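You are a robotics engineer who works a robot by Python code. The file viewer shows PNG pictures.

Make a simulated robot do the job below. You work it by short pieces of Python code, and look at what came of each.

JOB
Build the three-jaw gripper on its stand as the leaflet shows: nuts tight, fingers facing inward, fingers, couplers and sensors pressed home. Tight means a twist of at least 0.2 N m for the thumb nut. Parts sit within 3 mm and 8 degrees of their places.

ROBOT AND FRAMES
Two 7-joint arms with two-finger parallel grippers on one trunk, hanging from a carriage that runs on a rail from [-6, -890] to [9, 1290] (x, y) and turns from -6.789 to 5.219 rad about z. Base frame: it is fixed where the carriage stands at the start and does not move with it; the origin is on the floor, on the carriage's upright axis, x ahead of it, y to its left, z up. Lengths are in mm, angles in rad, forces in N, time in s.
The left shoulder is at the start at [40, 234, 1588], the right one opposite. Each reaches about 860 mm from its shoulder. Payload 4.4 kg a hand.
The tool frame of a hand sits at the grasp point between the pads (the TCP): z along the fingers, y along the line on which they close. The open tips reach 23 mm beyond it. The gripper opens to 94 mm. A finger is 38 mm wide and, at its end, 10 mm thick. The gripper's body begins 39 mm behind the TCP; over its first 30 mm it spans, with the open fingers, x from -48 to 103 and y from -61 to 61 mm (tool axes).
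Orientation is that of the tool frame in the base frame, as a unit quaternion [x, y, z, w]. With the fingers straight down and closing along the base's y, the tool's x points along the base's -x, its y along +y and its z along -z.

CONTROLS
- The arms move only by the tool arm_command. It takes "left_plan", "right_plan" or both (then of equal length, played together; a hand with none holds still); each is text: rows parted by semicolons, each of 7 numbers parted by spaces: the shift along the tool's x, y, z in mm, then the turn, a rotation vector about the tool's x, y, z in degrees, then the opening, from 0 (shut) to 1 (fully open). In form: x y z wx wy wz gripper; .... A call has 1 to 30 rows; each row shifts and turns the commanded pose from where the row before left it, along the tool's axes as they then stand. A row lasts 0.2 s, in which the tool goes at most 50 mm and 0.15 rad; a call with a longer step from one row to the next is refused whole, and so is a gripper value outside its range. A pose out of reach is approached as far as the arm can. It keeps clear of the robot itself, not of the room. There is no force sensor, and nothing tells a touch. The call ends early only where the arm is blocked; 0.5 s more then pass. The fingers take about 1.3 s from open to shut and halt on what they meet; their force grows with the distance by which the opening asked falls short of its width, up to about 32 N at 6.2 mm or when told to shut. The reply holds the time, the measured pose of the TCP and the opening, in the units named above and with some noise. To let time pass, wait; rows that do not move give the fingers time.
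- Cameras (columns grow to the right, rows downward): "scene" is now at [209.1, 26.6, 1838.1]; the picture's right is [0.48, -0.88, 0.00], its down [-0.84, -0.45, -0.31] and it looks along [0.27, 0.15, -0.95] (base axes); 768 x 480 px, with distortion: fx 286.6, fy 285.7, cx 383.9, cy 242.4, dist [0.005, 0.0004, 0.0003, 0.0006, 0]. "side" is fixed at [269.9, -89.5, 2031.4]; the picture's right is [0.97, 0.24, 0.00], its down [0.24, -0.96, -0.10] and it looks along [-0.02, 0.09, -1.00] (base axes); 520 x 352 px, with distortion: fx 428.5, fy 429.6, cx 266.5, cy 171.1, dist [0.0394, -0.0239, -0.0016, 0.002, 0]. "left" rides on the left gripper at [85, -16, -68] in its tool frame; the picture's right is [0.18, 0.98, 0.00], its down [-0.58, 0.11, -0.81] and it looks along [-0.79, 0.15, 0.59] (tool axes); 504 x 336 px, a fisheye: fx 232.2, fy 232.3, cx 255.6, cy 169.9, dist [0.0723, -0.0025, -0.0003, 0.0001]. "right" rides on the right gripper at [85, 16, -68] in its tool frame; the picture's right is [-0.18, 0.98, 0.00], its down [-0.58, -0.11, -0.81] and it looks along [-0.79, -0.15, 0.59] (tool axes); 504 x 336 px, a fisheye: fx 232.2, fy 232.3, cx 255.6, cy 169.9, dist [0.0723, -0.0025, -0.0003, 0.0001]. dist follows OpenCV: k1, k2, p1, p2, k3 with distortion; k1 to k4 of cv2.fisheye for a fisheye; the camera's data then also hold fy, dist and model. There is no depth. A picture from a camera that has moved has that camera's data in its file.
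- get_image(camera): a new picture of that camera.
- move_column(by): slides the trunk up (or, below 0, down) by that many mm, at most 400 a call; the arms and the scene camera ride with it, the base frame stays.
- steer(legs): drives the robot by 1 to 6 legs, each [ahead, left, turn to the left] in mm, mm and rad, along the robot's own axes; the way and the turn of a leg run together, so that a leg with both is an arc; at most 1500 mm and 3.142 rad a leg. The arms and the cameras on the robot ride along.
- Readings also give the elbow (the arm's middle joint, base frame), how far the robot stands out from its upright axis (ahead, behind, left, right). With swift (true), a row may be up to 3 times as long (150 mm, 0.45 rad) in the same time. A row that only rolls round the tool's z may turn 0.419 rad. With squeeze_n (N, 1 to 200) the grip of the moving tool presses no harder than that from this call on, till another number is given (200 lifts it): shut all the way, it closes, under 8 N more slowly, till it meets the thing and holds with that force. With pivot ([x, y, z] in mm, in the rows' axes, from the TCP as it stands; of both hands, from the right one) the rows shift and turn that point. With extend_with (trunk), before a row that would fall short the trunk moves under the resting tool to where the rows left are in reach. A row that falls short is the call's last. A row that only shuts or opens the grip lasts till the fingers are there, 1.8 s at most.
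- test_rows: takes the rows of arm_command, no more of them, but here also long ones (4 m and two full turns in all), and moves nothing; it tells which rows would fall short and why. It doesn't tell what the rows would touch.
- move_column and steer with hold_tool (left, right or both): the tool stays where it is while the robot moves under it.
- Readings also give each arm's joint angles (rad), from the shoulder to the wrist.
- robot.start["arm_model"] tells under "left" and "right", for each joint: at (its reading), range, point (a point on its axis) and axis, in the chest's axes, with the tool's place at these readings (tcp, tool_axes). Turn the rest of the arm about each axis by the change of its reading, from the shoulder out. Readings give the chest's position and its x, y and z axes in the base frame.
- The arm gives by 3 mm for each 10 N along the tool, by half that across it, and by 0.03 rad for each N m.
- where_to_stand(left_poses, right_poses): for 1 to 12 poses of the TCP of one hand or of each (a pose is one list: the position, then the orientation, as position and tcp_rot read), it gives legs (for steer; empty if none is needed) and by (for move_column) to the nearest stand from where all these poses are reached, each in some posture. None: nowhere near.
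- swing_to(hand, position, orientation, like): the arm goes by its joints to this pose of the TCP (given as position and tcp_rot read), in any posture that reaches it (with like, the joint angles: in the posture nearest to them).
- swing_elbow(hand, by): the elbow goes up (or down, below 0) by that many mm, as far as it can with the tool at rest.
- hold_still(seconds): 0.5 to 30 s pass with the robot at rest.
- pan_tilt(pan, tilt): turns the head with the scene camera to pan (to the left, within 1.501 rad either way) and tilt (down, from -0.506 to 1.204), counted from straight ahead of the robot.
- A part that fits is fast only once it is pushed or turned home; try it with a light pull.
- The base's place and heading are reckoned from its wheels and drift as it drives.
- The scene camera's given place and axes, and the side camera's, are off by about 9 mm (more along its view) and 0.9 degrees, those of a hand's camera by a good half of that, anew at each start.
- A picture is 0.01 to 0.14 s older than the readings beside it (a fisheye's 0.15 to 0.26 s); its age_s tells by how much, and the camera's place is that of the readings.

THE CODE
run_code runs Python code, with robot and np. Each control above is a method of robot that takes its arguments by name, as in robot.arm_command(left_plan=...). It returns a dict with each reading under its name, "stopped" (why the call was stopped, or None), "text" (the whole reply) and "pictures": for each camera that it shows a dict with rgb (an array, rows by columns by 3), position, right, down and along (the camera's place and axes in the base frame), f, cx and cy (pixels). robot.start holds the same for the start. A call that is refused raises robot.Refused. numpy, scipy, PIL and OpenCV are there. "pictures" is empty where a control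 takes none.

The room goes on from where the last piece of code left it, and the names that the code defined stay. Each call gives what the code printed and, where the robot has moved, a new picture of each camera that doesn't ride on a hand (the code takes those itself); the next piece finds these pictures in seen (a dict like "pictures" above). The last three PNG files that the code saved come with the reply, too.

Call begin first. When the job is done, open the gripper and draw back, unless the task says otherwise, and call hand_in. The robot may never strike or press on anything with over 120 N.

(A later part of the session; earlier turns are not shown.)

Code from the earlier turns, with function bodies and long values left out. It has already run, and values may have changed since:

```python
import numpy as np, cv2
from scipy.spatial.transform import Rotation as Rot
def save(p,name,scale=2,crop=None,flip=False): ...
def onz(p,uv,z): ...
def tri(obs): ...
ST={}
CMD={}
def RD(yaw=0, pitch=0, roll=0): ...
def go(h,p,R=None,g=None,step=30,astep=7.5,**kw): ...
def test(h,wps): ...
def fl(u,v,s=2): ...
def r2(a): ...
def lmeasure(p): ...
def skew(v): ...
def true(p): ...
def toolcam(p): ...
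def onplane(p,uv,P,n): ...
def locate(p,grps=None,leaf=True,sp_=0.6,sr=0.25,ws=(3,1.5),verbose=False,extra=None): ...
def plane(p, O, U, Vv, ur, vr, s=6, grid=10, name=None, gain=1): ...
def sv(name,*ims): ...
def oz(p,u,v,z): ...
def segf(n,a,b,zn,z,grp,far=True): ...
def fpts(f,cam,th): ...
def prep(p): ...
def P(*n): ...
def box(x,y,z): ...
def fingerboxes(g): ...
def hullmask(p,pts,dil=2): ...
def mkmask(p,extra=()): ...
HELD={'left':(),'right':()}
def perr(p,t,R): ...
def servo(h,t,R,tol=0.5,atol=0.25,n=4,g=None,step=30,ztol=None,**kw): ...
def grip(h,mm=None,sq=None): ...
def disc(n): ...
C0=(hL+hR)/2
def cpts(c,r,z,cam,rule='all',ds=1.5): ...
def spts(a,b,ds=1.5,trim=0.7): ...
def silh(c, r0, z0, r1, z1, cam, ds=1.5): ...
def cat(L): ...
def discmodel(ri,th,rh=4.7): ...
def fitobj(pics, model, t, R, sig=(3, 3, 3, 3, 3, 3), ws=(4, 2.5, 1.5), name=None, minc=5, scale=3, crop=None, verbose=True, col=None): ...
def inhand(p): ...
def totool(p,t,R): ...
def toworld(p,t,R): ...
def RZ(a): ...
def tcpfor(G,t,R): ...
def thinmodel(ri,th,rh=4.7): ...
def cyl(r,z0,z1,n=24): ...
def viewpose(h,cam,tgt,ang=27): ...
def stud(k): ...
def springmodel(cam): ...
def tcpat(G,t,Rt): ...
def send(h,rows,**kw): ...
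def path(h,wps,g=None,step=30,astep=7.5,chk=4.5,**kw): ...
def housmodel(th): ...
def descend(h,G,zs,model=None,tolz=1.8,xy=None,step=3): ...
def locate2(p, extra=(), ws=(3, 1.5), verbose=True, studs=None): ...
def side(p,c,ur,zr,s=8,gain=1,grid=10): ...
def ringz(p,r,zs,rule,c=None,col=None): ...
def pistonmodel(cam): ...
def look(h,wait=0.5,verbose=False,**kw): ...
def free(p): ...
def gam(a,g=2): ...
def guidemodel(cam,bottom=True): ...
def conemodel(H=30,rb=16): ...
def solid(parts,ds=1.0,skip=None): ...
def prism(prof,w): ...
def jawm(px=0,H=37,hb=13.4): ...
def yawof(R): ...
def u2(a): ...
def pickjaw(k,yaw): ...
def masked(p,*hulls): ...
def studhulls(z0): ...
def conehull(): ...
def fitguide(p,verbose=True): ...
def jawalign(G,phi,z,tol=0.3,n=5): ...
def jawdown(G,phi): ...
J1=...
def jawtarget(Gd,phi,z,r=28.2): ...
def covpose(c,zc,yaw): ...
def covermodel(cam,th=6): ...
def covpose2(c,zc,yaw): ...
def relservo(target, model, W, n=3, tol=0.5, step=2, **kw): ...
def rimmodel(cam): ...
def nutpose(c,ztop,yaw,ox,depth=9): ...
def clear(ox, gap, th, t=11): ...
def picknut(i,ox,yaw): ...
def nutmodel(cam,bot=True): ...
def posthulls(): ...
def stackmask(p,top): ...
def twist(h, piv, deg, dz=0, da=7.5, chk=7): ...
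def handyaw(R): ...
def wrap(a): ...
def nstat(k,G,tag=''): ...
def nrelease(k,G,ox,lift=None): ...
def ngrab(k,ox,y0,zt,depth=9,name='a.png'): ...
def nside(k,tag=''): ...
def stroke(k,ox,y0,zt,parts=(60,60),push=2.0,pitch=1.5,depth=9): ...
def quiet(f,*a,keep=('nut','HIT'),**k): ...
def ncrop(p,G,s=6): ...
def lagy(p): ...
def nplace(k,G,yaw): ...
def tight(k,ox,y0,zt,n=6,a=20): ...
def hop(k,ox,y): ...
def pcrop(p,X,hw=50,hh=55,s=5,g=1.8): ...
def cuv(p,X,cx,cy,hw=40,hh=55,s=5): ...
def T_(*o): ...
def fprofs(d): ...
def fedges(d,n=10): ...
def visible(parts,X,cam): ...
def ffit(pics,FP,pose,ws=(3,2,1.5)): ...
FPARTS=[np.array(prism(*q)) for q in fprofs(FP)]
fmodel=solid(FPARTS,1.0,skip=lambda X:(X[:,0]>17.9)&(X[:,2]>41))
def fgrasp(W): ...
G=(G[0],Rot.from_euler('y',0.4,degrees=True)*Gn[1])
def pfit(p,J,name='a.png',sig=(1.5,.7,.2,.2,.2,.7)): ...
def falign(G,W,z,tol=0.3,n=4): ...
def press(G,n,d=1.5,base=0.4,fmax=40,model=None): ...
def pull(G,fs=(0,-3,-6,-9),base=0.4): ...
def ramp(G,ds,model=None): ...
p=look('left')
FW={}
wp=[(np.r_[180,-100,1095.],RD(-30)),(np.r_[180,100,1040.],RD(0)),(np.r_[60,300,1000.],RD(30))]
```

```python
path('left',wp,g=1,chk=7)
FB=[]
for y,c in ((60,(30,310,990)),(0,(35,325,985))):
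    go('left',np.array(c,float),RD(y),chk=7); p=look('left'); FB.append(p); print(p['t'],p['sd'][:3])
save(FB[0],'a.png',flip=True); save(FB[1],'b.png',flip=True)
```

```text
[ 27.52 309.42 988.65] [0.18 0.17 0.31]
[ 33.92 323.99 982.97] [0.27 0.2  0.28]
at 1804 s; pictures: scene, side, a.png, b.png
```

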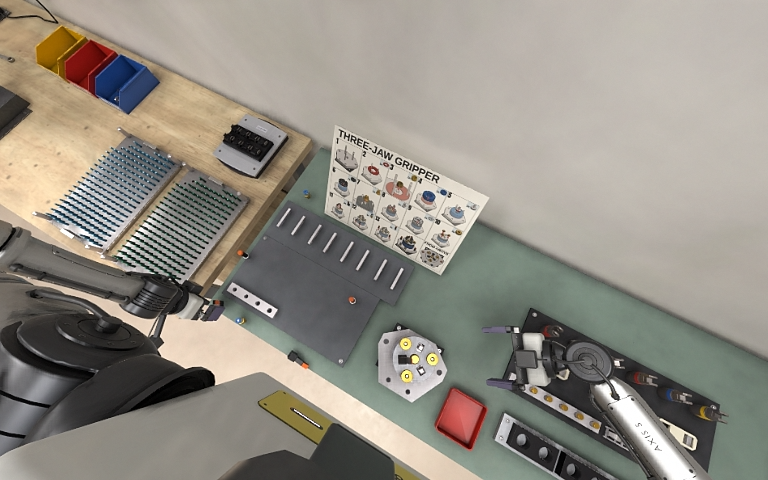

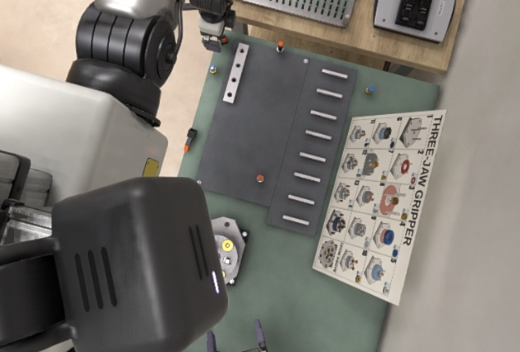

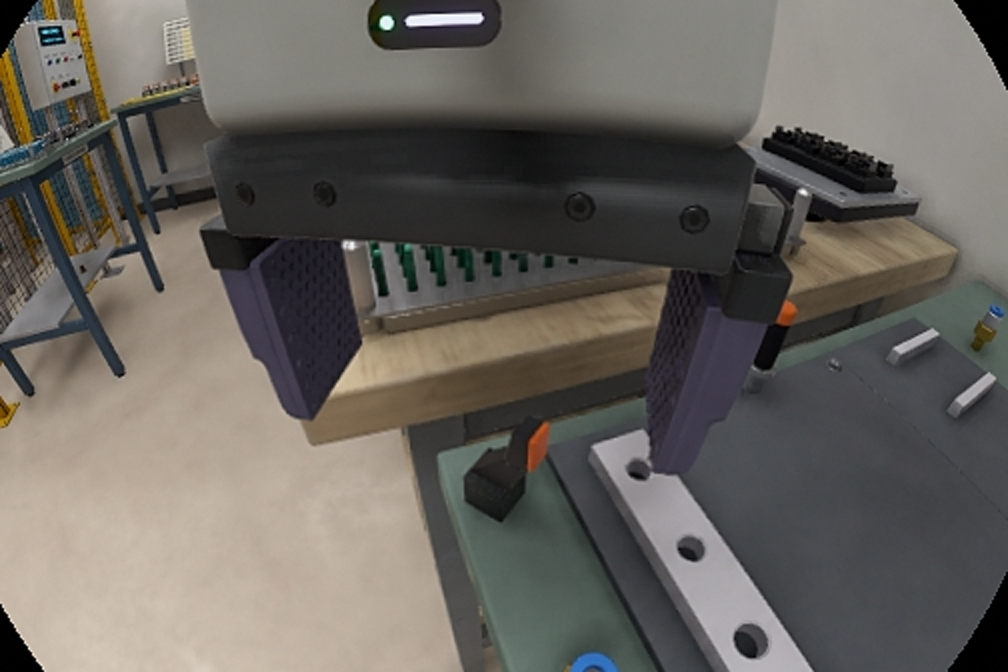

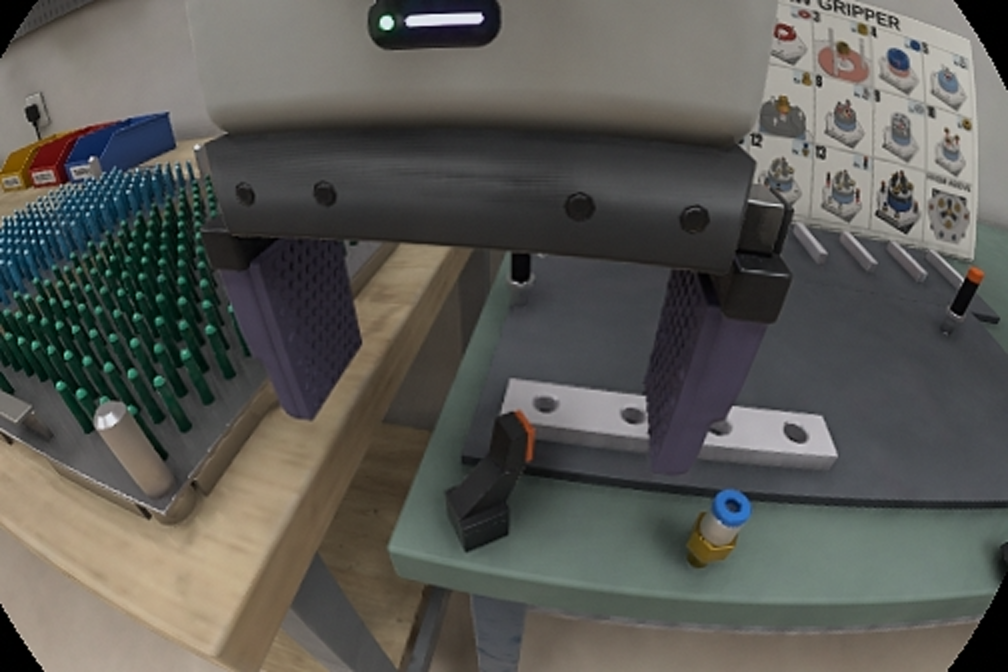

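```python
print('pin',tri([(FB[0],fl(352,245)),(FB[1],fl(111,412))]))
print('fc',tri([(FB[0],fl(500,521)),(FB[1],fl(509,535))]))
print('pad',tri([(FB[0],fl(538,447)),(FB[1],fl(528,437))]))
print('coupler',tri([(FB[0],fl(593,668)),(FB[1],fl(731,506))]))
for z in (900,920,940): print('bench corner',z,onz(FB[1],fl(222,653),z),onz(FB[0],fl(303,420),z))
a=onz(FB[1],fl(466,552),880); b=onz(FB[1],fl(509,535),880); print(a,b)
ya=np.degrees(np.arctan2(*(b-a)[:2][::-1])); c=(a+b)/2+np.r_[u2(ya+90)[:2]*10,0]; print(ya,c)
WB=fitobj([free(p) for p in FB],fmodel,c,RZ(ya),sig=(3,3,1.5,.01,.01,8),ws=(4,2.5,1.5),minc=3,name='a.png',scale=7)
print(yawof(WB[1]))
```

```text
pin (array([ -1.5 , 446.74, 959.3 ]), array([0.79, 0.79]))
fc (array([ 34.57, 315.41, 882.96]), array([0.36, 0.36]))
pad (array([ 47.34, 312.09, 932.62]), array([0.73, 0.73]))
coupler (array([ 34.1 , 237.9 , 923.72]), array([0.79, 0.79]))
bench corner 900 [-45.99 398.2  900.  ] [-42.66 386.56 900.  ]
bench corner 920 [-47.74 386.11 920.  ] [-37.57 366.   920.  ]
bench corner 940 [-49.5  374.03 940.  ] [-32.49 345.44 940.  ]
[ 24.54 331.19 880.  ] [ 35.81 315.42 880.  ]
-54.42060512249035 [ 38.31 329.12 880.  ]
fit t [ 37.2  329.2  881.12] drot [ 0.  -0.   0.7] n 554 med 0.30 sd [0.05 0.04 0.09] [0.01 0.01 0.21]
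-53.71590939231413
at 1804 s; pictures: a.png
```

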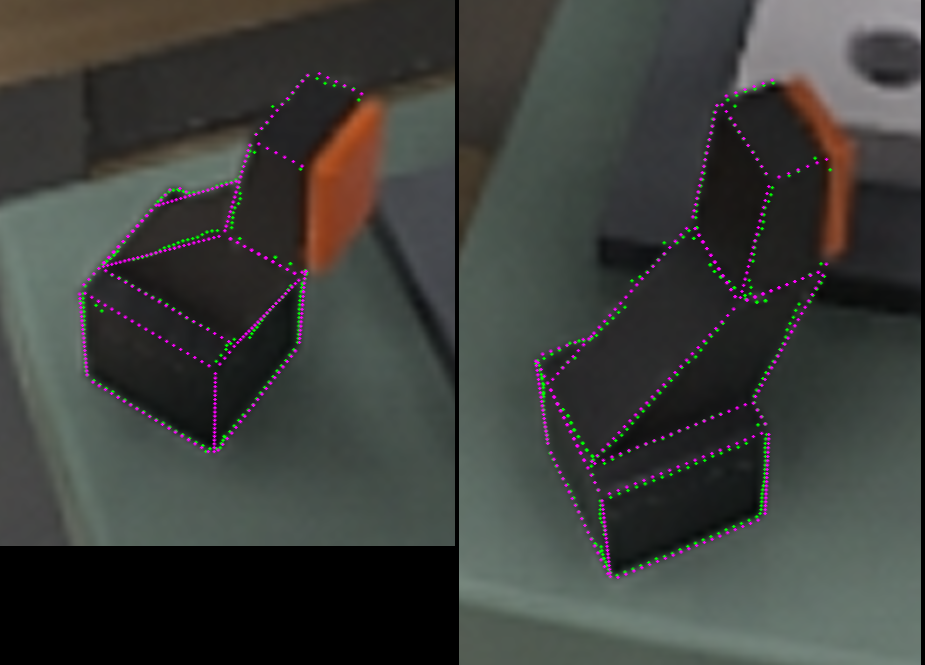

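```python
def fpick(W):
    T=fgrasp(W)
    go('left',np.r_[T[0][:2],CMD['left'][0][2]],T[1],g=40/94,chk=7)
    p=servo('left',T[0]+[0,0,45],T[1],n=2)
    W=fitobj(free(p),fmodel,*W,sig=(2,2,.3,.01,.01,1.5),ws=(3,2,1.3),minc=3); T=fgrasp(W)
    p=servo('left',*T,n=2,step=8)
    G0=fitobj(inhand(p),fmodel,*totool(p,*W),sig=(1,1,.6,.3,.3,1.5),ws=(2,1.3),minc=3,name='c.png',scale=5)
    if np.abs(G0[0]-[-1.5,0,42.7]).max()>0.7:
        go('left',CMD['left'][0]+p['Rw'].apply(G0[0]-[-1.5,0,42.7]),step=3); p=look('left')
        G0=fitobj(inhand(p),fmodel,np.array([-1.5,0,42.7]),G0[1],sig=(1,1,.6,.3,.3,1.5),ws=(2,1.3),minc=3,name='c.png',scale=5)
    assert G0[0][2]>41.9
    grip('left',0,200)
    go('left',CMD['left'][0]+[0,0,30],step=8)
    p=look('left')
    Gn=(G0[0]*[1,0,1],Rot.from_euler('y',180.3,degrees=True))
    G=fitobj(inhand(p),fmodel,*Gn,sig=(.5,.6,.3,.3,.3,.5),ws=(2,1.3),minc=3,name='a.png',scale=5)
    HELD['left']=tuple(G[0]+G[1].apply(V) for V in FPARTS)
    return G
G=fpick(WB)
```

```text
servo left err [-1.42 -0.4  -1.04] rot [-0.18 -0.03  0.23] sd [0.34 0.36 0.37]
 servo left err [-0.32 -0.36 -0.47] rot [-0.15 -0.04  0.31] sd [0.34 0.35 0.37]
fit t [ 37.32 329.27 880.65] drot [-0.   -0.    0.48] n 354 med 0.26 sd [0.12 0.11 0.21] [0.01 0.01 0.18]
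 servo left err [-0.56 -0.41 -0.53] rot [-0.12 -0.06 -0.16] sd [0.43 0.49 0.34]
 servo left err [-0.27 -1.94 -0.65] rot [0.29 0.16 0.18] sd [0.43 0.48 0.34]
fit t [-1.2   0.99 42.36] drot [-0.23 -0.46  0.03] n 350 med 0.28 sd [0.17 0.06 0.17] [0.12 0.23 0.22]
fit t [-1.1  -0.1  42.26] drot [ 0.07 -0.34 -0.26] n 332 med 0.30 sd [0.16 0.06 0.17] [0.12 0.22 0.23]
gap 11.5
fit t [-0.64 -0.23 42.5 ] drot [ 0.01 -0.3  -0.12] n 43 med 0.14 sd [0.21 0.13 0.27] [0.29 0.28 0.44]
at 1816 s; pictures: scene, side, c.png, a.png
```

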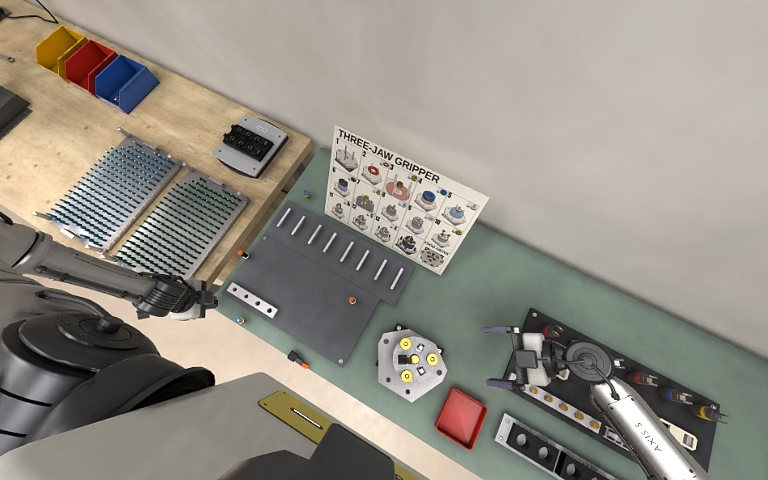

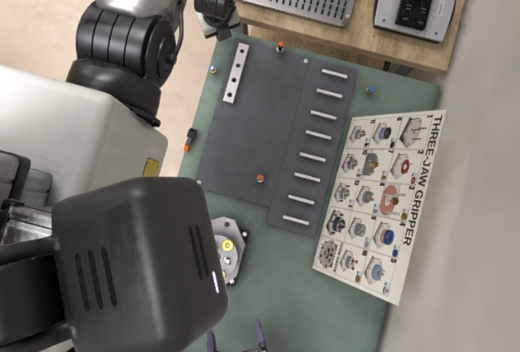

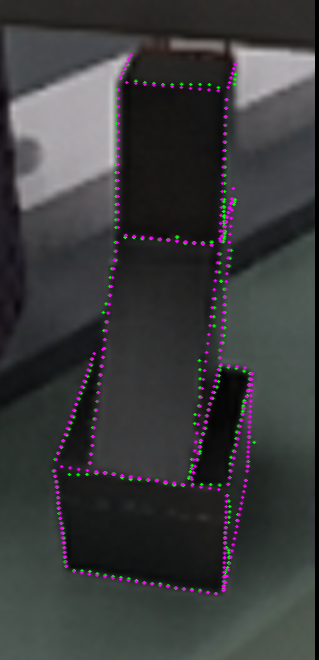

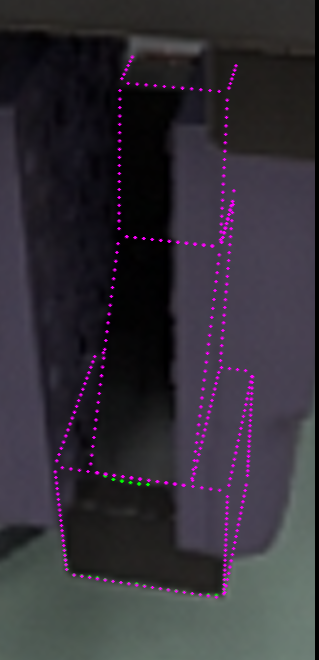

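```python
G=(G[0]+[-0.2,0,0],Rot.from_euler('y',180.2,degrees=True))
def fover(G,J,yw,via):
    T=tcpfor(G,np.r_[J[0][:2],1045],RZ(yw))
    wp=via+[(np.r_[T[0][:2],1116],T[1])]
    r=test('left',wp); print(r); assert 'every row' in str(r)
    path('left',wp,chk=7)
    p=servo('left',np.r_[T[0][:2],1112],T[1],n=1,step=8)
    p=servo('left',*T,n=2,step=8)
    W=pfit(free(p),J); W=(W[0],RZ(yw)); print(W[0])
    p=falign(G,W,1038)
    W2=pfit(free(p),W); print(W2[0],np.linalg.norm(W2[0][:2]-C0))
    save(p,'b.png',flip=True)
    return ((W[0]+W2[0])/2,W[1])
W=fover(G,J1,179.55,[(np.r_[CMD['left'][0][:2],1020],CMD['left'][1]),(np.r_[190,120,1060.],RD(-80)),(np.r_[225,-90,1116.],RD(-140))])
```

```text
every row is in reach
 servo left err [ 2.46 -1.51 -2.09] rot [0.   0.27 0.28] sd [0.21 0.24 0.24]
 servo left err [ 2.89 -0.5  -3.08] rot [-0.04  0.22  0.34] sd [0.17 0.21 0.22]
 servo left err [ 0.25 -0.75  0.21] rot [ 0.2  -0.15 -0.15] sd [0.17 0.21 0.23]
fit t [-1.67 -0.26 -0.05] drot [-0.    0.03 -0.09] n 126 med 0.49 sd [0.15 0.07 0.2 ] [0.2  0.2  0.55]
[ 214.2  -232.   1018.95]
 err [1.32 0.75 7.14] rot [ 0.21 -0.15 -0.15]
 err [0.09 0.18 0.12] rot [ 0.22 -0.14 -0.18]
fit t [ 0.02  0.1  -0.02] drot [ 0.03  0.05 -0.02] n 122 med 0.46 sd [0.16 0.07 0.2 ] [0.19 0.2  0.5 ]
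[ 214.18 -232.1  1018.98] 30.90411416391688
at 1827 s; pictures: scene, side, a.png, b.png
```

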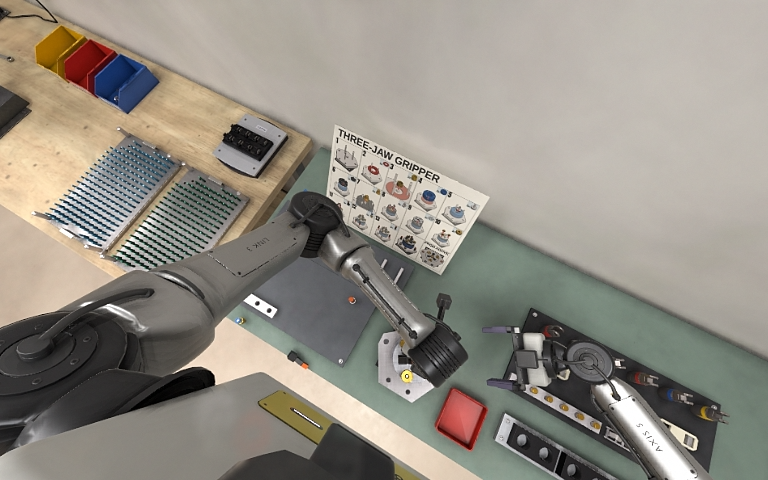

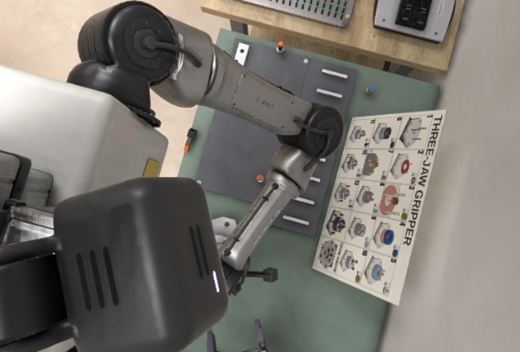

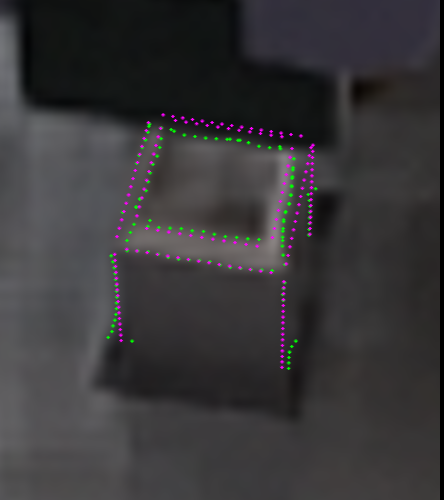

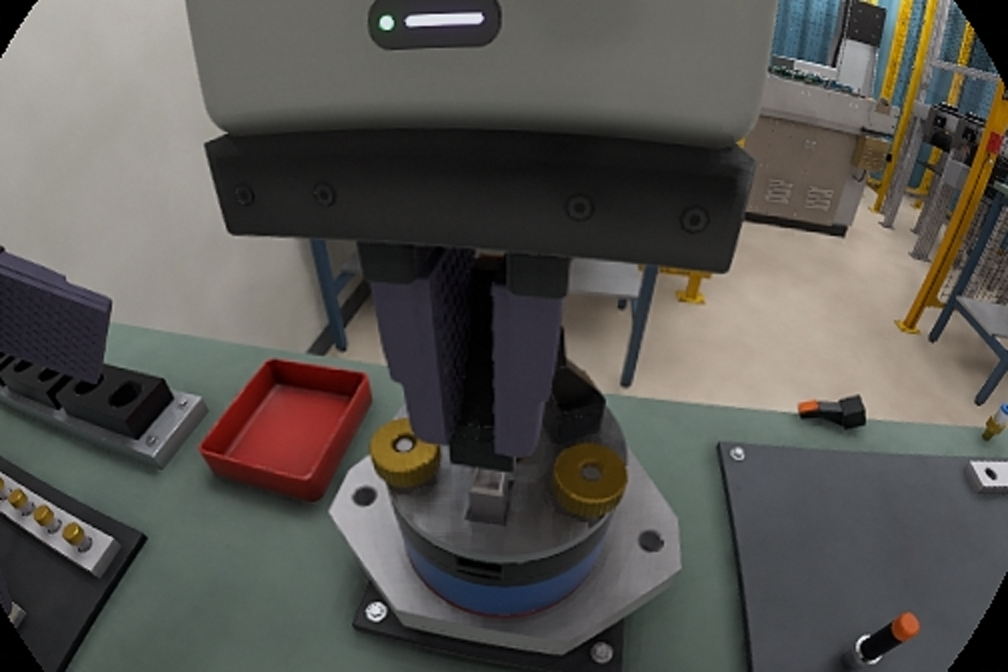

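```python
p=falign(G,W,1022)
p=descend('left',G,[1019.5,1017.5,1015,1012,1009,1006.5],xy=W[0][:2],tolz=1.7)
z=toworld(p,*G)[0][2]
if z<1008.3:
    base=p['t'][2]-CMD['left'][0][2]
    p=ramp(G,[-2,-2,-3,-3,-3,-3],fmodel)
save(p,'b.png',flip=True)
```

```text
err [ 0.08  0.2  16.18] rot [ 0.21 -0.14 -0.18]
 err [-0.1  -0.93  0.01] rot [0.06 0.31 0.22]
 err [ 0.39  0.34 -0.1 ] rot [-0.    0.27  0.3 ]
 err [-0.74 -0.17 -0.21] rot [-0.21 -0.39 -0.22]
aim 1019.5 obj [   0.7     0.06 1019.69] [  0.17   0.4  179.31] lag 0.25
aim 1017.5 obj [   0.74    0.07 1017.67] [  0.16   0.41 179.26] lag 0.42
aim 1015 obj [  -0.61    0.55 1015.38] [  0.21   0.37 179.32] lag 0.8
aim 1012 obj [   0.02    0.21 1012.08] [  0.22   0.32 179.27] lag 0.88
aim 1009 obj [  -0.14   -0.13 1009.49] [  0.17   0.34 179.27] lag 1.37
aim 1006.5 obj [   0.07   -0.37 1006.41] [  0.14   0.25 179.31] lag 1.28
cmd 1003.14 obj [ 213.74 -232.04 1005.15] lag 2.02 read 1003.7 slip -0.41
cmd 1001.14 obj [ 213.77 -232.09 1005.16] lag 4.03 read 1003.7 slip -0.38
cmd 998.14 obj [ 213.77 -232.2  1005.11] lag 6.98 read 1003.6 slip -0.38
cmd 995.14 obj [ 213.74 -232.23 1005.1 ] lag 9.97 read 1003.6 slip -0.39
cmd 992.14 obj [ 213.43 -232.27 1004.46] lag 12.32 read 1003.1 slip -0.39
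cmd 989.14 obj [ 213.44 -232.31 1004.41] lag 15.27 read 1003.0 slip -0.42
at 1844 s; pictures: scene, side, b.png
```

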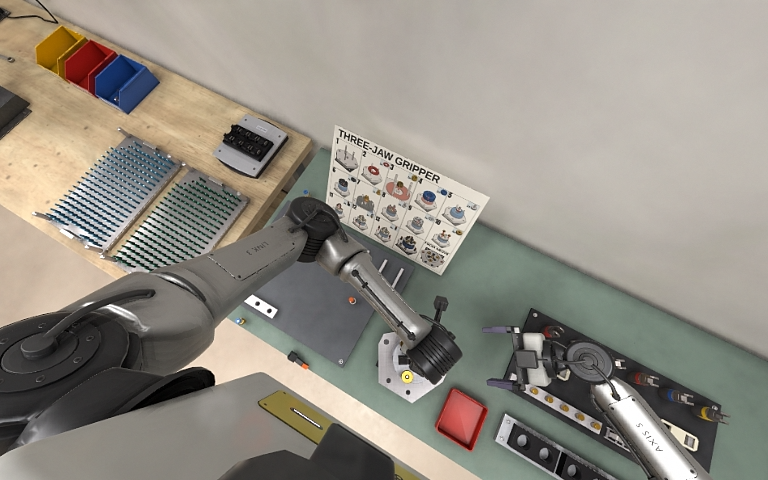

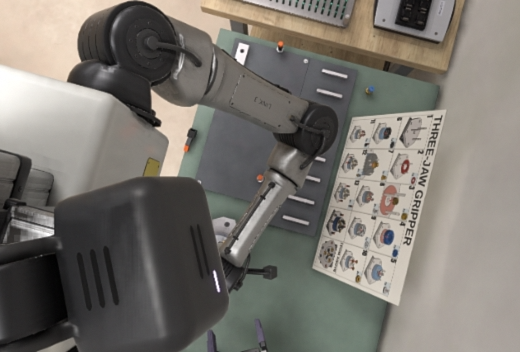

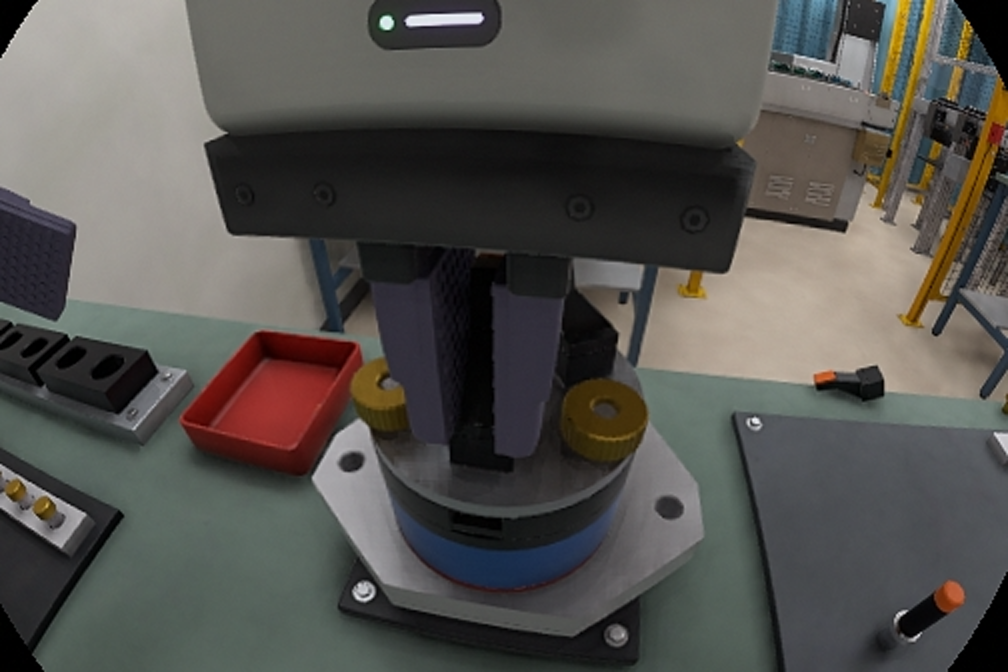

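```python
p=ramp(G,[8,5.8])
for i in range(3):
    tw=toworld(p,*G); r=np.linalg.norm(tw[0][:2]-C0); print('r',r)
    if r<29.2: break
    go('left',CMD['left'][0]-np.r_[u2(-0.45)[:2]*min(r-28.7,1.3),0],step=1.5,chk=0); p=look('left')
p=ramp(G,[0.7,0.7,0.7,0.6,0.5])
```

```text
cmd 997.14 obj [ 213.42 -232.27 1004.49] lag 7.35 read 1003.1 
cmd 1002.94 obj [ 213.27 -232.37 1004.63] lag 1.70 read 1003.2 
r 30.005752449110716
r 30.020209593979654
r 29.955385978234997
cmd 1003.64 obj [ 210.59 -231.89 1004.69] lag 1.06 read 1004.7 
cmd 1004.34 obj [ 210.69 -232.02 1004.53] lag 0.19 read 1004.7 
cmd 1005.04 obj [ 210.61 -231.9  1004.71] lag -0.32 read 1004.8 
cmd 1005.64 obj [ 210.6  -231.96 1004.7 ] lag -0.93 read 1004.9 
cmd 1006.14 obj [ 210.62 -231.93 1004.73] lag -1.40 read 1004.9
at 1854 s; pictures: scene, side
```

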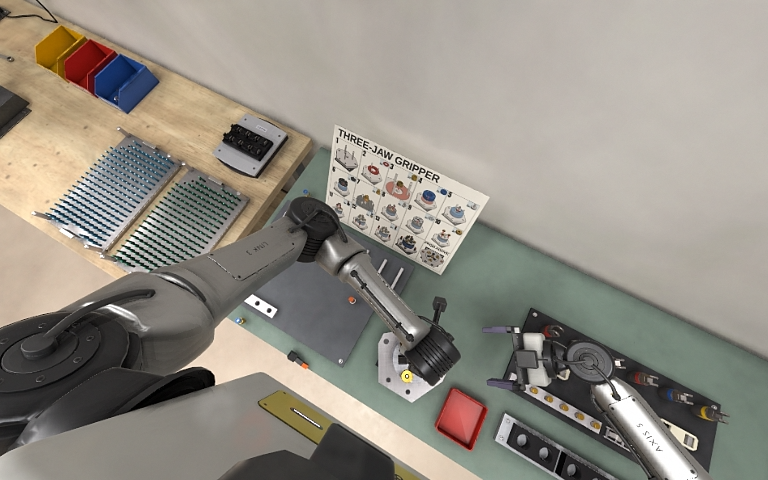

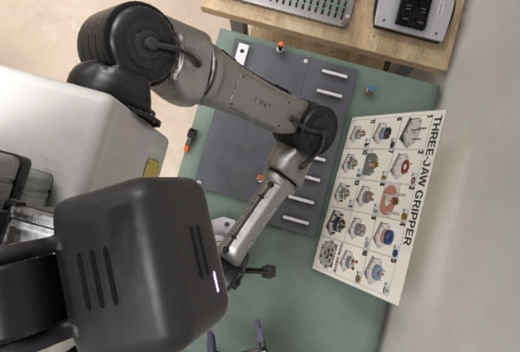

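```python
p=ramp(G,[-2.2])
for i in range(4):
    tw=toworld(p,*G); r=np.linalg.norm(tw[0][:2]-C0); print('r',r)
    if r>28.2: break
    go('left',CMD['left'][0]+np.r_[u2(-0.45)[:2]*0.9,0],step=1.5,chk=0); p=look('left')
p=ramp(G,[0.8,0.8,0.6])
```

```text
cmd 1003.94 obj [ 210.74 -232.07 1004.57] lag 0.64 read 1004.8 
r 27.467594363544237
r 28.16358244092499
r 28.54494142412035
cmd 1004.74 obj [ 211.71 -231.97 1004.8 ] lag 0.06 read 1004.0 
cmd 1005.54 obj [ 211.7  -231.96 1004.78] lag -0.76 read 1004.0 
cmd 1006.14 obj [ 211.7  -231.94 1004.87] lag -1.26 read 1004.0
at 1860 s; pictures: scene, side
```

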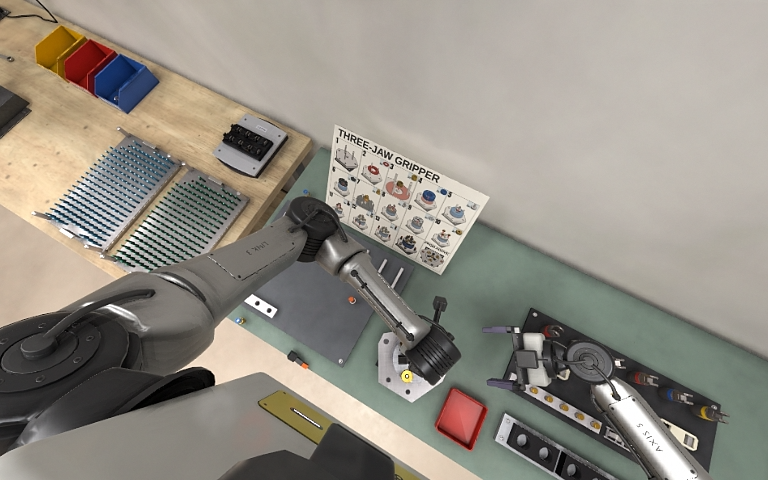

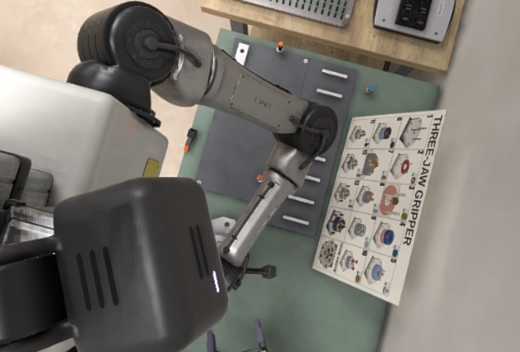

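```python
p=ramp(G,[-3,-3,3.8])
grip('left',28,200); HELD['left']=()
go('left',CMD['left'][0]+[0,0,52],step=8)
p=look('left'); save(p,'c.png',flip=True)
wp=[(np.r_[225,-110,1098.],RD(-150)),(np.r_[190,40,1030.],RD(-120)),(np.r_[40,45,965.],RD(-120))]
r=test('left',wp); print(r); assert 'every row' in str(r)
path('left',wp,g=1,chk=7)
FC=[]
for y,c in ((-120,(30,40,950)),(-180,(25,35,950)),(-60,(22,40,950))):
    r=test('left',[(np.array(c,float),RD(y))]); print(r)
    if 'every row' not in str(r): continue
    go('left',np.array(c,float),RD(y),chk=7); p=look('left'); FC.append(p); print(p['t'],p['sd'][:3])
sv('a.png',*[pcrop(p,(24,35,895),55,55,4) for p in FC]); save(FC[-1],'b.png',flip=True)
```

```text
cmd 1003.14 obj [ 212.01 -232.   1004.67] lag 1.54 read 1003.7 
cmd 1000.14 obj [ 212.08 -232.02 1004.59] lag 4.46 read 1003.6 
cmd 1003.94 obj [ 212.01 -231.99 1004.61] lag 0.68 read 1003.8 
gap 28.9
every row is in reach
every row is in reach
[ 32.8   41.22 953.66] [0.19 0.52 0.38]
every row is in reach
[ 25.93  37.08 951.62] [0.19 0.37 0.29]
every row is in reach
[ 22.35  40.84 951.52] [0.29 0.21 0.21]
at 1879 s; pictures: scene, side, c.png, a.png, b.png
```

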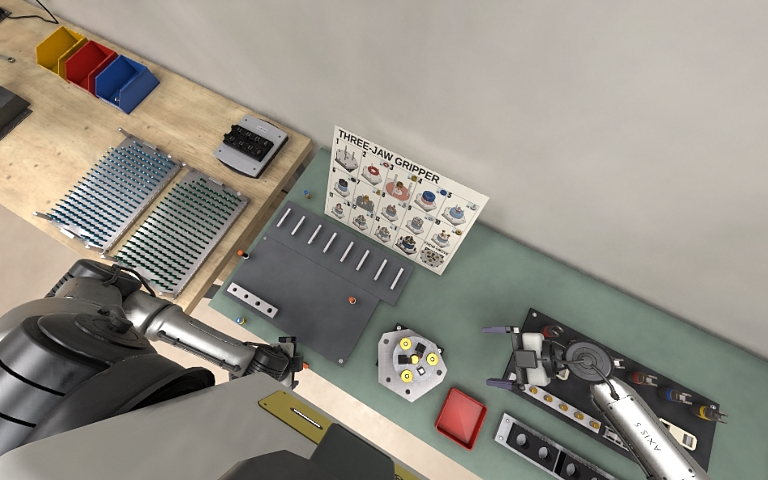

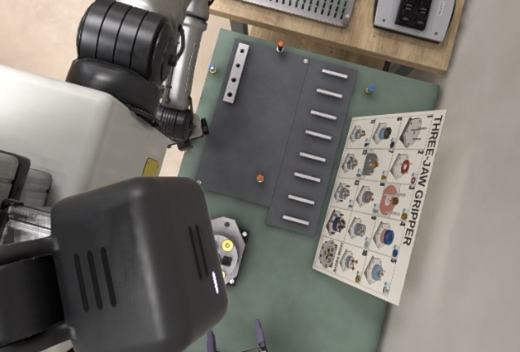

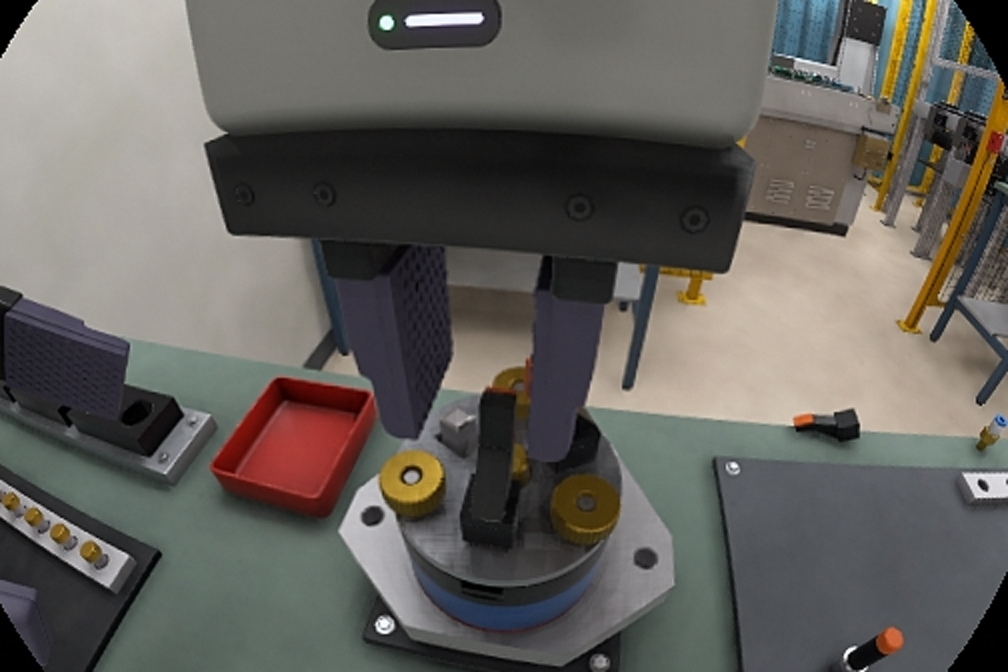

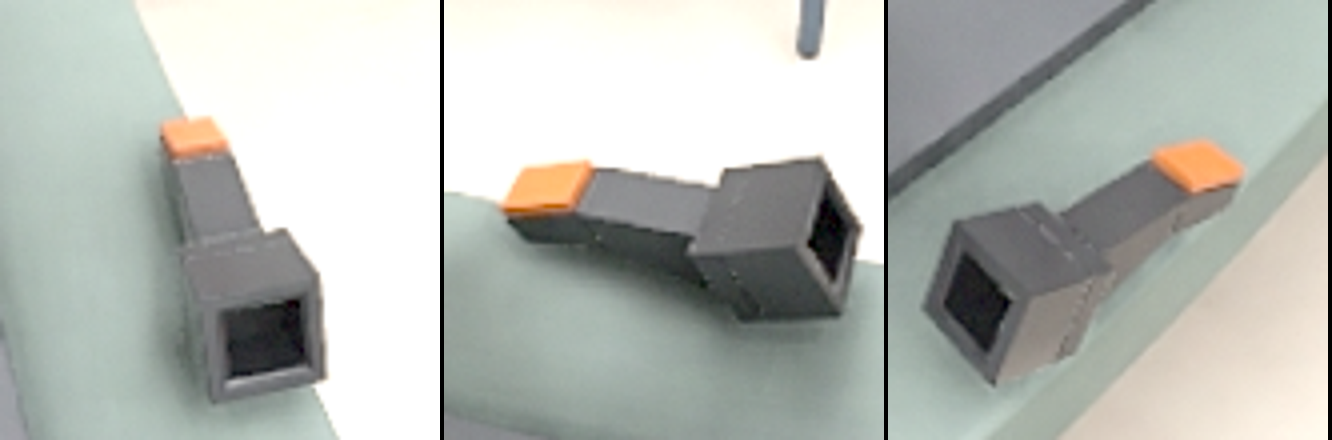

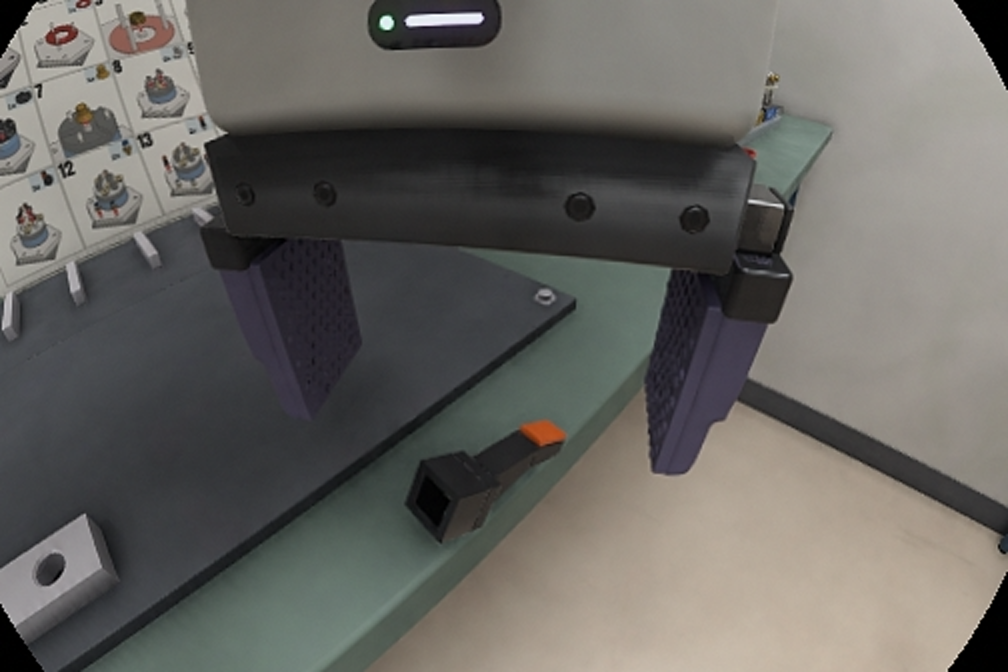

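```python
X0=(24,35,895)
def T2(*o): return tri([(FC[i],cuv(FC[i],X0,x-444*i,y,55,55,4)) for i,x,y in o])
cs=[T2((0,203,302),(1,803,243),(2,956,221)),T2((0,318,275),(1,822,158),(2,1025,282)),T2((0,326,380),(1,860,232),(2,993,383)),T2((0,215,403),(1,842,315),(2,924,303))]
print(cs); o=np.mean([c[0] for c in cs],0); print(o)
R0=RZ(84)*Rot.from_euler('y',-119,degrees=True)
WC=fitobj([free(p) for p in FC],fmodel,o,R0,sig=(2,2,2,5,5,6),ws=(4,2.5,1.5),minc=3,name='a.png',scale=6)
print(WC[1].as_matrix())
for V in FPARTS: print(np.round((WC[0]+WC[1].apply(V))[:,2].min(),1))
print(onz(FC[2],fl(457,545),880),onz(FC[2],fl(600,412),880), onz(FC[0],cuv(FC[0],X0,137,10,55,55,4),880),onz(FC[0],cuv(FC[0],X0,335,430,55,55,4),880))
```

```text
[(array([ 34.56,  59.18, 907.77]), array([0.31, 0.62, 0.64])), (array([ 17.22,  60.8 , 908.74]), array([0.56, 0.53, 0.79])), (array([ 17.41,  69.58, 889.7 ]), array([0.17, 0.39, 0.35])), (array([ 36.07,  67.61, 891.2 ]), array([0.27, 0.4 , 0.57]))]
[ 26.31  64.29 899.35]
fit t [ 25.92  64.38 898.61] drot [-0.22 -0.71 -0.7 ] n 820 med 0.32 sd [0.03 0.03 0.06] [0.12 0.18 0.08]
[[-0.07 -0.99 -0.1 ]
 [-0.48  0.12 -0.87]
 [ 0.88 -0.01 -0.48]]
880.2
880.2
880.3
886.3
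[ 16.42  63.44 880.  ] [ 12.66 -21.56 880.  ] [ 15.6  -44.27 880.  ] [ 16.72  74.56 880.  ]
at 1879 s; pictures: a.png
```

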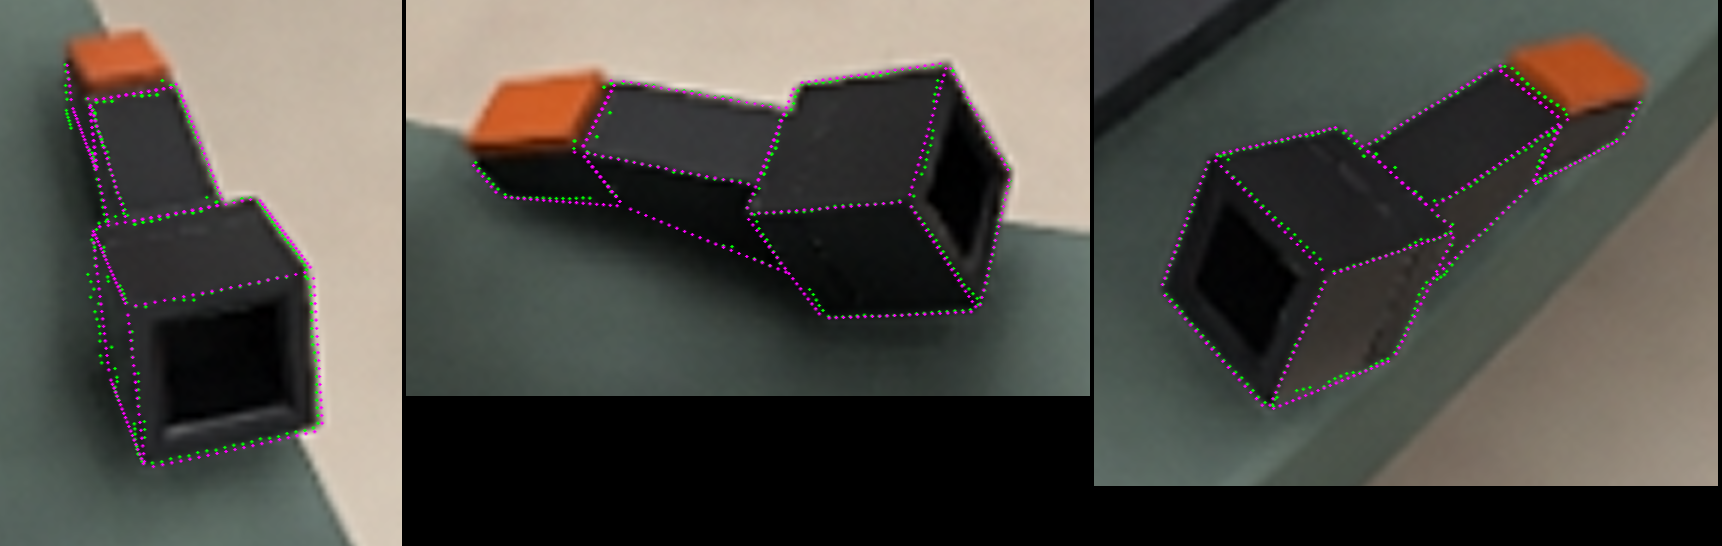

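```python
print([ (np.round(j['range'],2).tolist()) for j in (robot.start['arm_model']['left']['joints'] if 'joints' in robot.start['arm_model']['left'] else [])] or robot.start['arm_model']['left'])
zl=WC[1].apply([0,0,1]); yC=np.degrees(np.arctan2(zl[1],zl[0])); print(yC, np.degrees(np.arccos(zl[2])))
def cpick(al,cl):
    # al: hand tilt; cl: centre of the fingertips' end edge in the finger's frame (x,z)
    R=RD(yC,-al); tip=WC[0]+WC[1].apply([cl[0],0,cl[1]]); return tip-R.apply([0,0,21.7]),R
for al in (60,55,50,45,40):
    T=cpick(al,(13,22.4)); up=T[0]+[0,0,50]
    low=min((T[0]+T[1].apply([x,0,21.7]))[2] for x in(-19.3,19.5))
    print(al,T[0],'low',round(low,1),test('left',[(np.r_[22,30,975.],RD(yC)),(up,T[1]),T]))
for pt in (59,64,69,74):
    print('place',pt,test('left',[(np.r_[70,60,990.],RD(-30)),(np.r_[70,60,975.],RD(0,pt)),(np.r_[70,60,925.],RD(0,pt))]))
```

```text
{'at': [0.56845, 0.99623, -0.97651, 1.92492, 1.01055, -1.46224, 0.80058], 'range': [[-1.15192, 2.96706], [-0.40143, 2.56563], [-2.56563, 2.56563], [0.03491, 2.51327], [-2.86234, 2.86234], [-2.00713, 2.00713], [-3.00197, 3.00197]], 'point': [[40.0, 161.4, 0.0], [40.0, 234.4, 0.0], [72.9, 328.7, -51.4], [176.0, 534.6, -180.4], [265.9, 480.1, -208.2], [419.2, 322.2, -232.1], [419.2, 322.2, -287.1]], 'axis': [[0.0, -1.0, 0.0], [0.8427, 0.0, 0.5383], [-0.2926, -0.8394, 0.458], [-0.4452, -0.3043, -0.8421], [-0.6924, 0.7134, 0.1082], [-0.7176, -0.6965, 0.0], [-0.0001, 0.0001, 1.0]], 'slides': [False, False, False, False, False, False, False], 'tcp': [419.2, 322.2, -394.1], 'tool_axes': [[-1.0, -0.0003, -0.0001], [-0.0003, 1.0, -0.0001], [0.0001, -0.0001, -1.0]]}
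-96.29794698755893 118.85977164010296
60 [ 20.83  19.99 910.03] low 882.5 every row is in reach
55 [ 20.94  21.   911.62] low 883.4 every row is in reach
50 [ 21.07  22.15 913.13] low 884.4 every row is in reach
45 [ 21.21  23.42 914.52] low 885.5 every row is in reach
40 [ 21.36  24.8  915.8 ] low 886.8 every row is in reach
place 59 every row is in reach
place 64 every row is in reach
place 69 every row is in reach
place 74 every row is in reach
at 1879 s; pictures: scene, side
```

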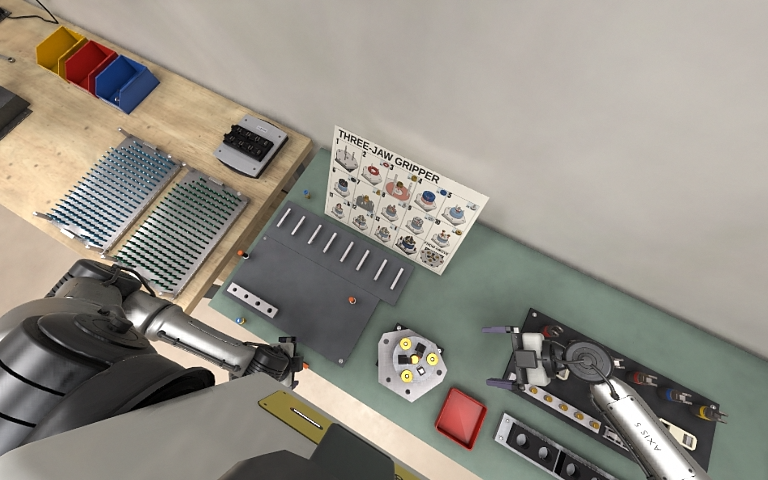

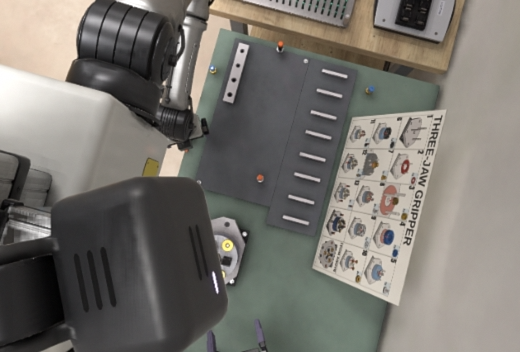

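```python
TC=cpick(55,(13,22.4))
Gt=(TC[1].inv().apply(WC[0]-TC[0]),TC[1].inv()*WC[1])
path('left',[(np.r_[22,30,975.],RD(yC)),(TC[0]+[0,0,55],TC[1])],g=40/94,chk=7)
p=look('left'); print(p['t']-TC[0],p['sd'],ST['left_elbow'],ST['left_joint angles'])
Gi=fitobj(inhand(p),fmodel,*totool(p,*WC),sig=(3,3,3,.5,.5,.5),ws=(5,3,1.5),minc=3,name='a.png',scale=6)
print(toworld(p,*Gi)[0]-WC[0])
save(p,'b.png',flip=True)
```

```text
[ 0.5   2.09 57.32] [0.18 0.3  0.27 0.2  0.24 0.17] [-165.0, 143.1, 1178.4] [-0.635, 0.272, -0.864, 1.888, -0.979, -2.011, -0.787]
fit t [-32.38  -0.07  72.48] drot [-0.56  0.06 -0.6 ] n 290 med 0.40 sd [0.39 0.08 0.37] [0.26 0.38 0.25]
[ 0.06 -0.53  2.37]
at 1882 s; pictures: scene, side, a.png, b.png
```

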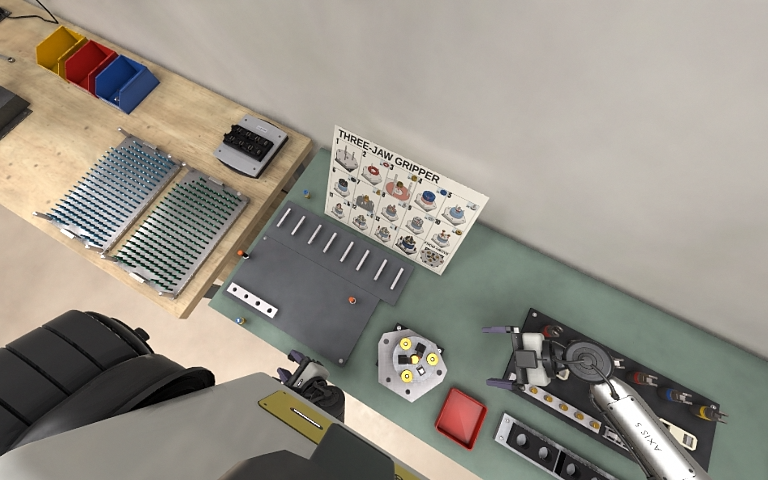

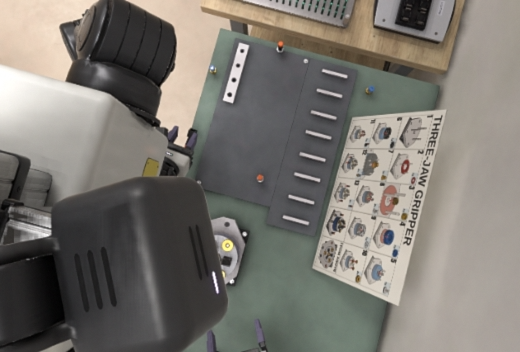

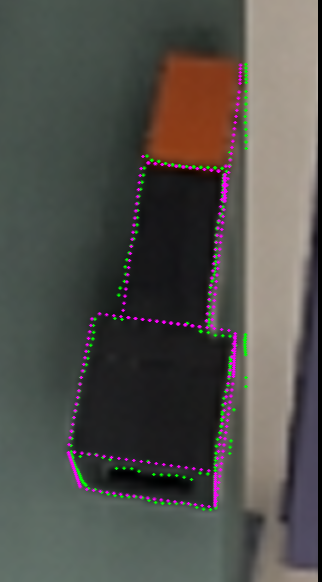

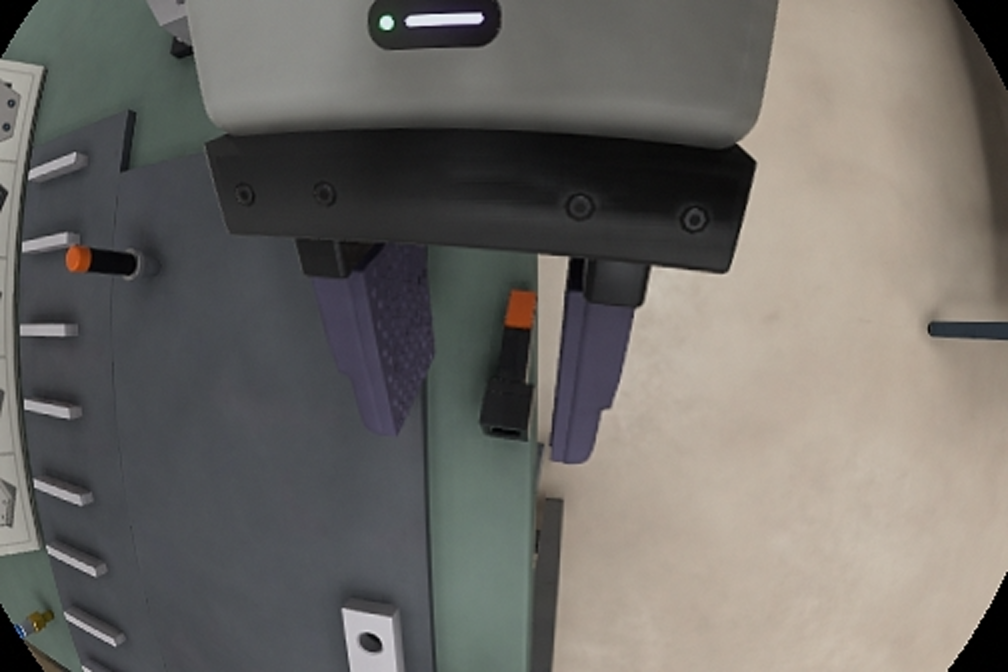

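```python
p=servo('left',TC[0]+[0,0,14],TC[1],n=2,step=8)
Gi=fitobj(inhand(p),fmodel,*totool(p,*WC),sig=(1,1,1,.3,.3,.3),ws=(2.5,1.5),minc=3); print(toworld(p,*Gi)[0]-WC[0])
p=servo('left',*TC,n=3,step=4)
Gi=fitobj(inhand(p),fmodel,*totool(p,*WC),sig=(1,1,1,.3,.3,.3),ws=(2.5,1.5),minc=3,name='a.png',scale=5); print(toworld(p,*Gi)[0]-WC[0],Gt[0])
save(p,'b.png',flip=True); print(ST['left_joint angles'])
```

```text
servo left err [0.73 1.88 1.33] rot [ 0.08 -0.04 -0.09] sd [0. 0. 0.]
 servo left err [-1.42  0.1   0.22] rot [ 0.14  0.02 -0.11] sd [0. 0. 0.]
fit t [ 1.4   0.77 52.32] drot [-0.47  0.3  -0.47] n 310 med 0.35 sd [0.22 0.07 0.25] [0.19 0.23 0.17]
[-0.77  0.09 -1.52]
 servo left err [-0.98  0.04  0.33] rot [ 0.15 -0.04 -0.07] sd [0. 0. 0.]
 servo left err [ 0.33 -0.17  0.87] rot [ 0.08  0.   -0.06] sd [0. 0. 0.]
 servo left err [ 0.03 -0.7  -0.92] rot [ 0.06 -0.1  -0.15] sd [0. 0. 0.]
fit t [14.11 -0.25 43.61] drot [-0.52  0.16 -0.56] n 309 med 0.38 sd [0.17 0.06 0.2 ] [0.19 0.22 0.17]
[-0.25 -0.5  -1.3 ] [14.38  0.19 43.24]
[-0.691, 0.106, -0.654, 1.67, -1.093, -1.744, -0.78]
at 1889 s; pictures: scene, side, a.png, b.png
```

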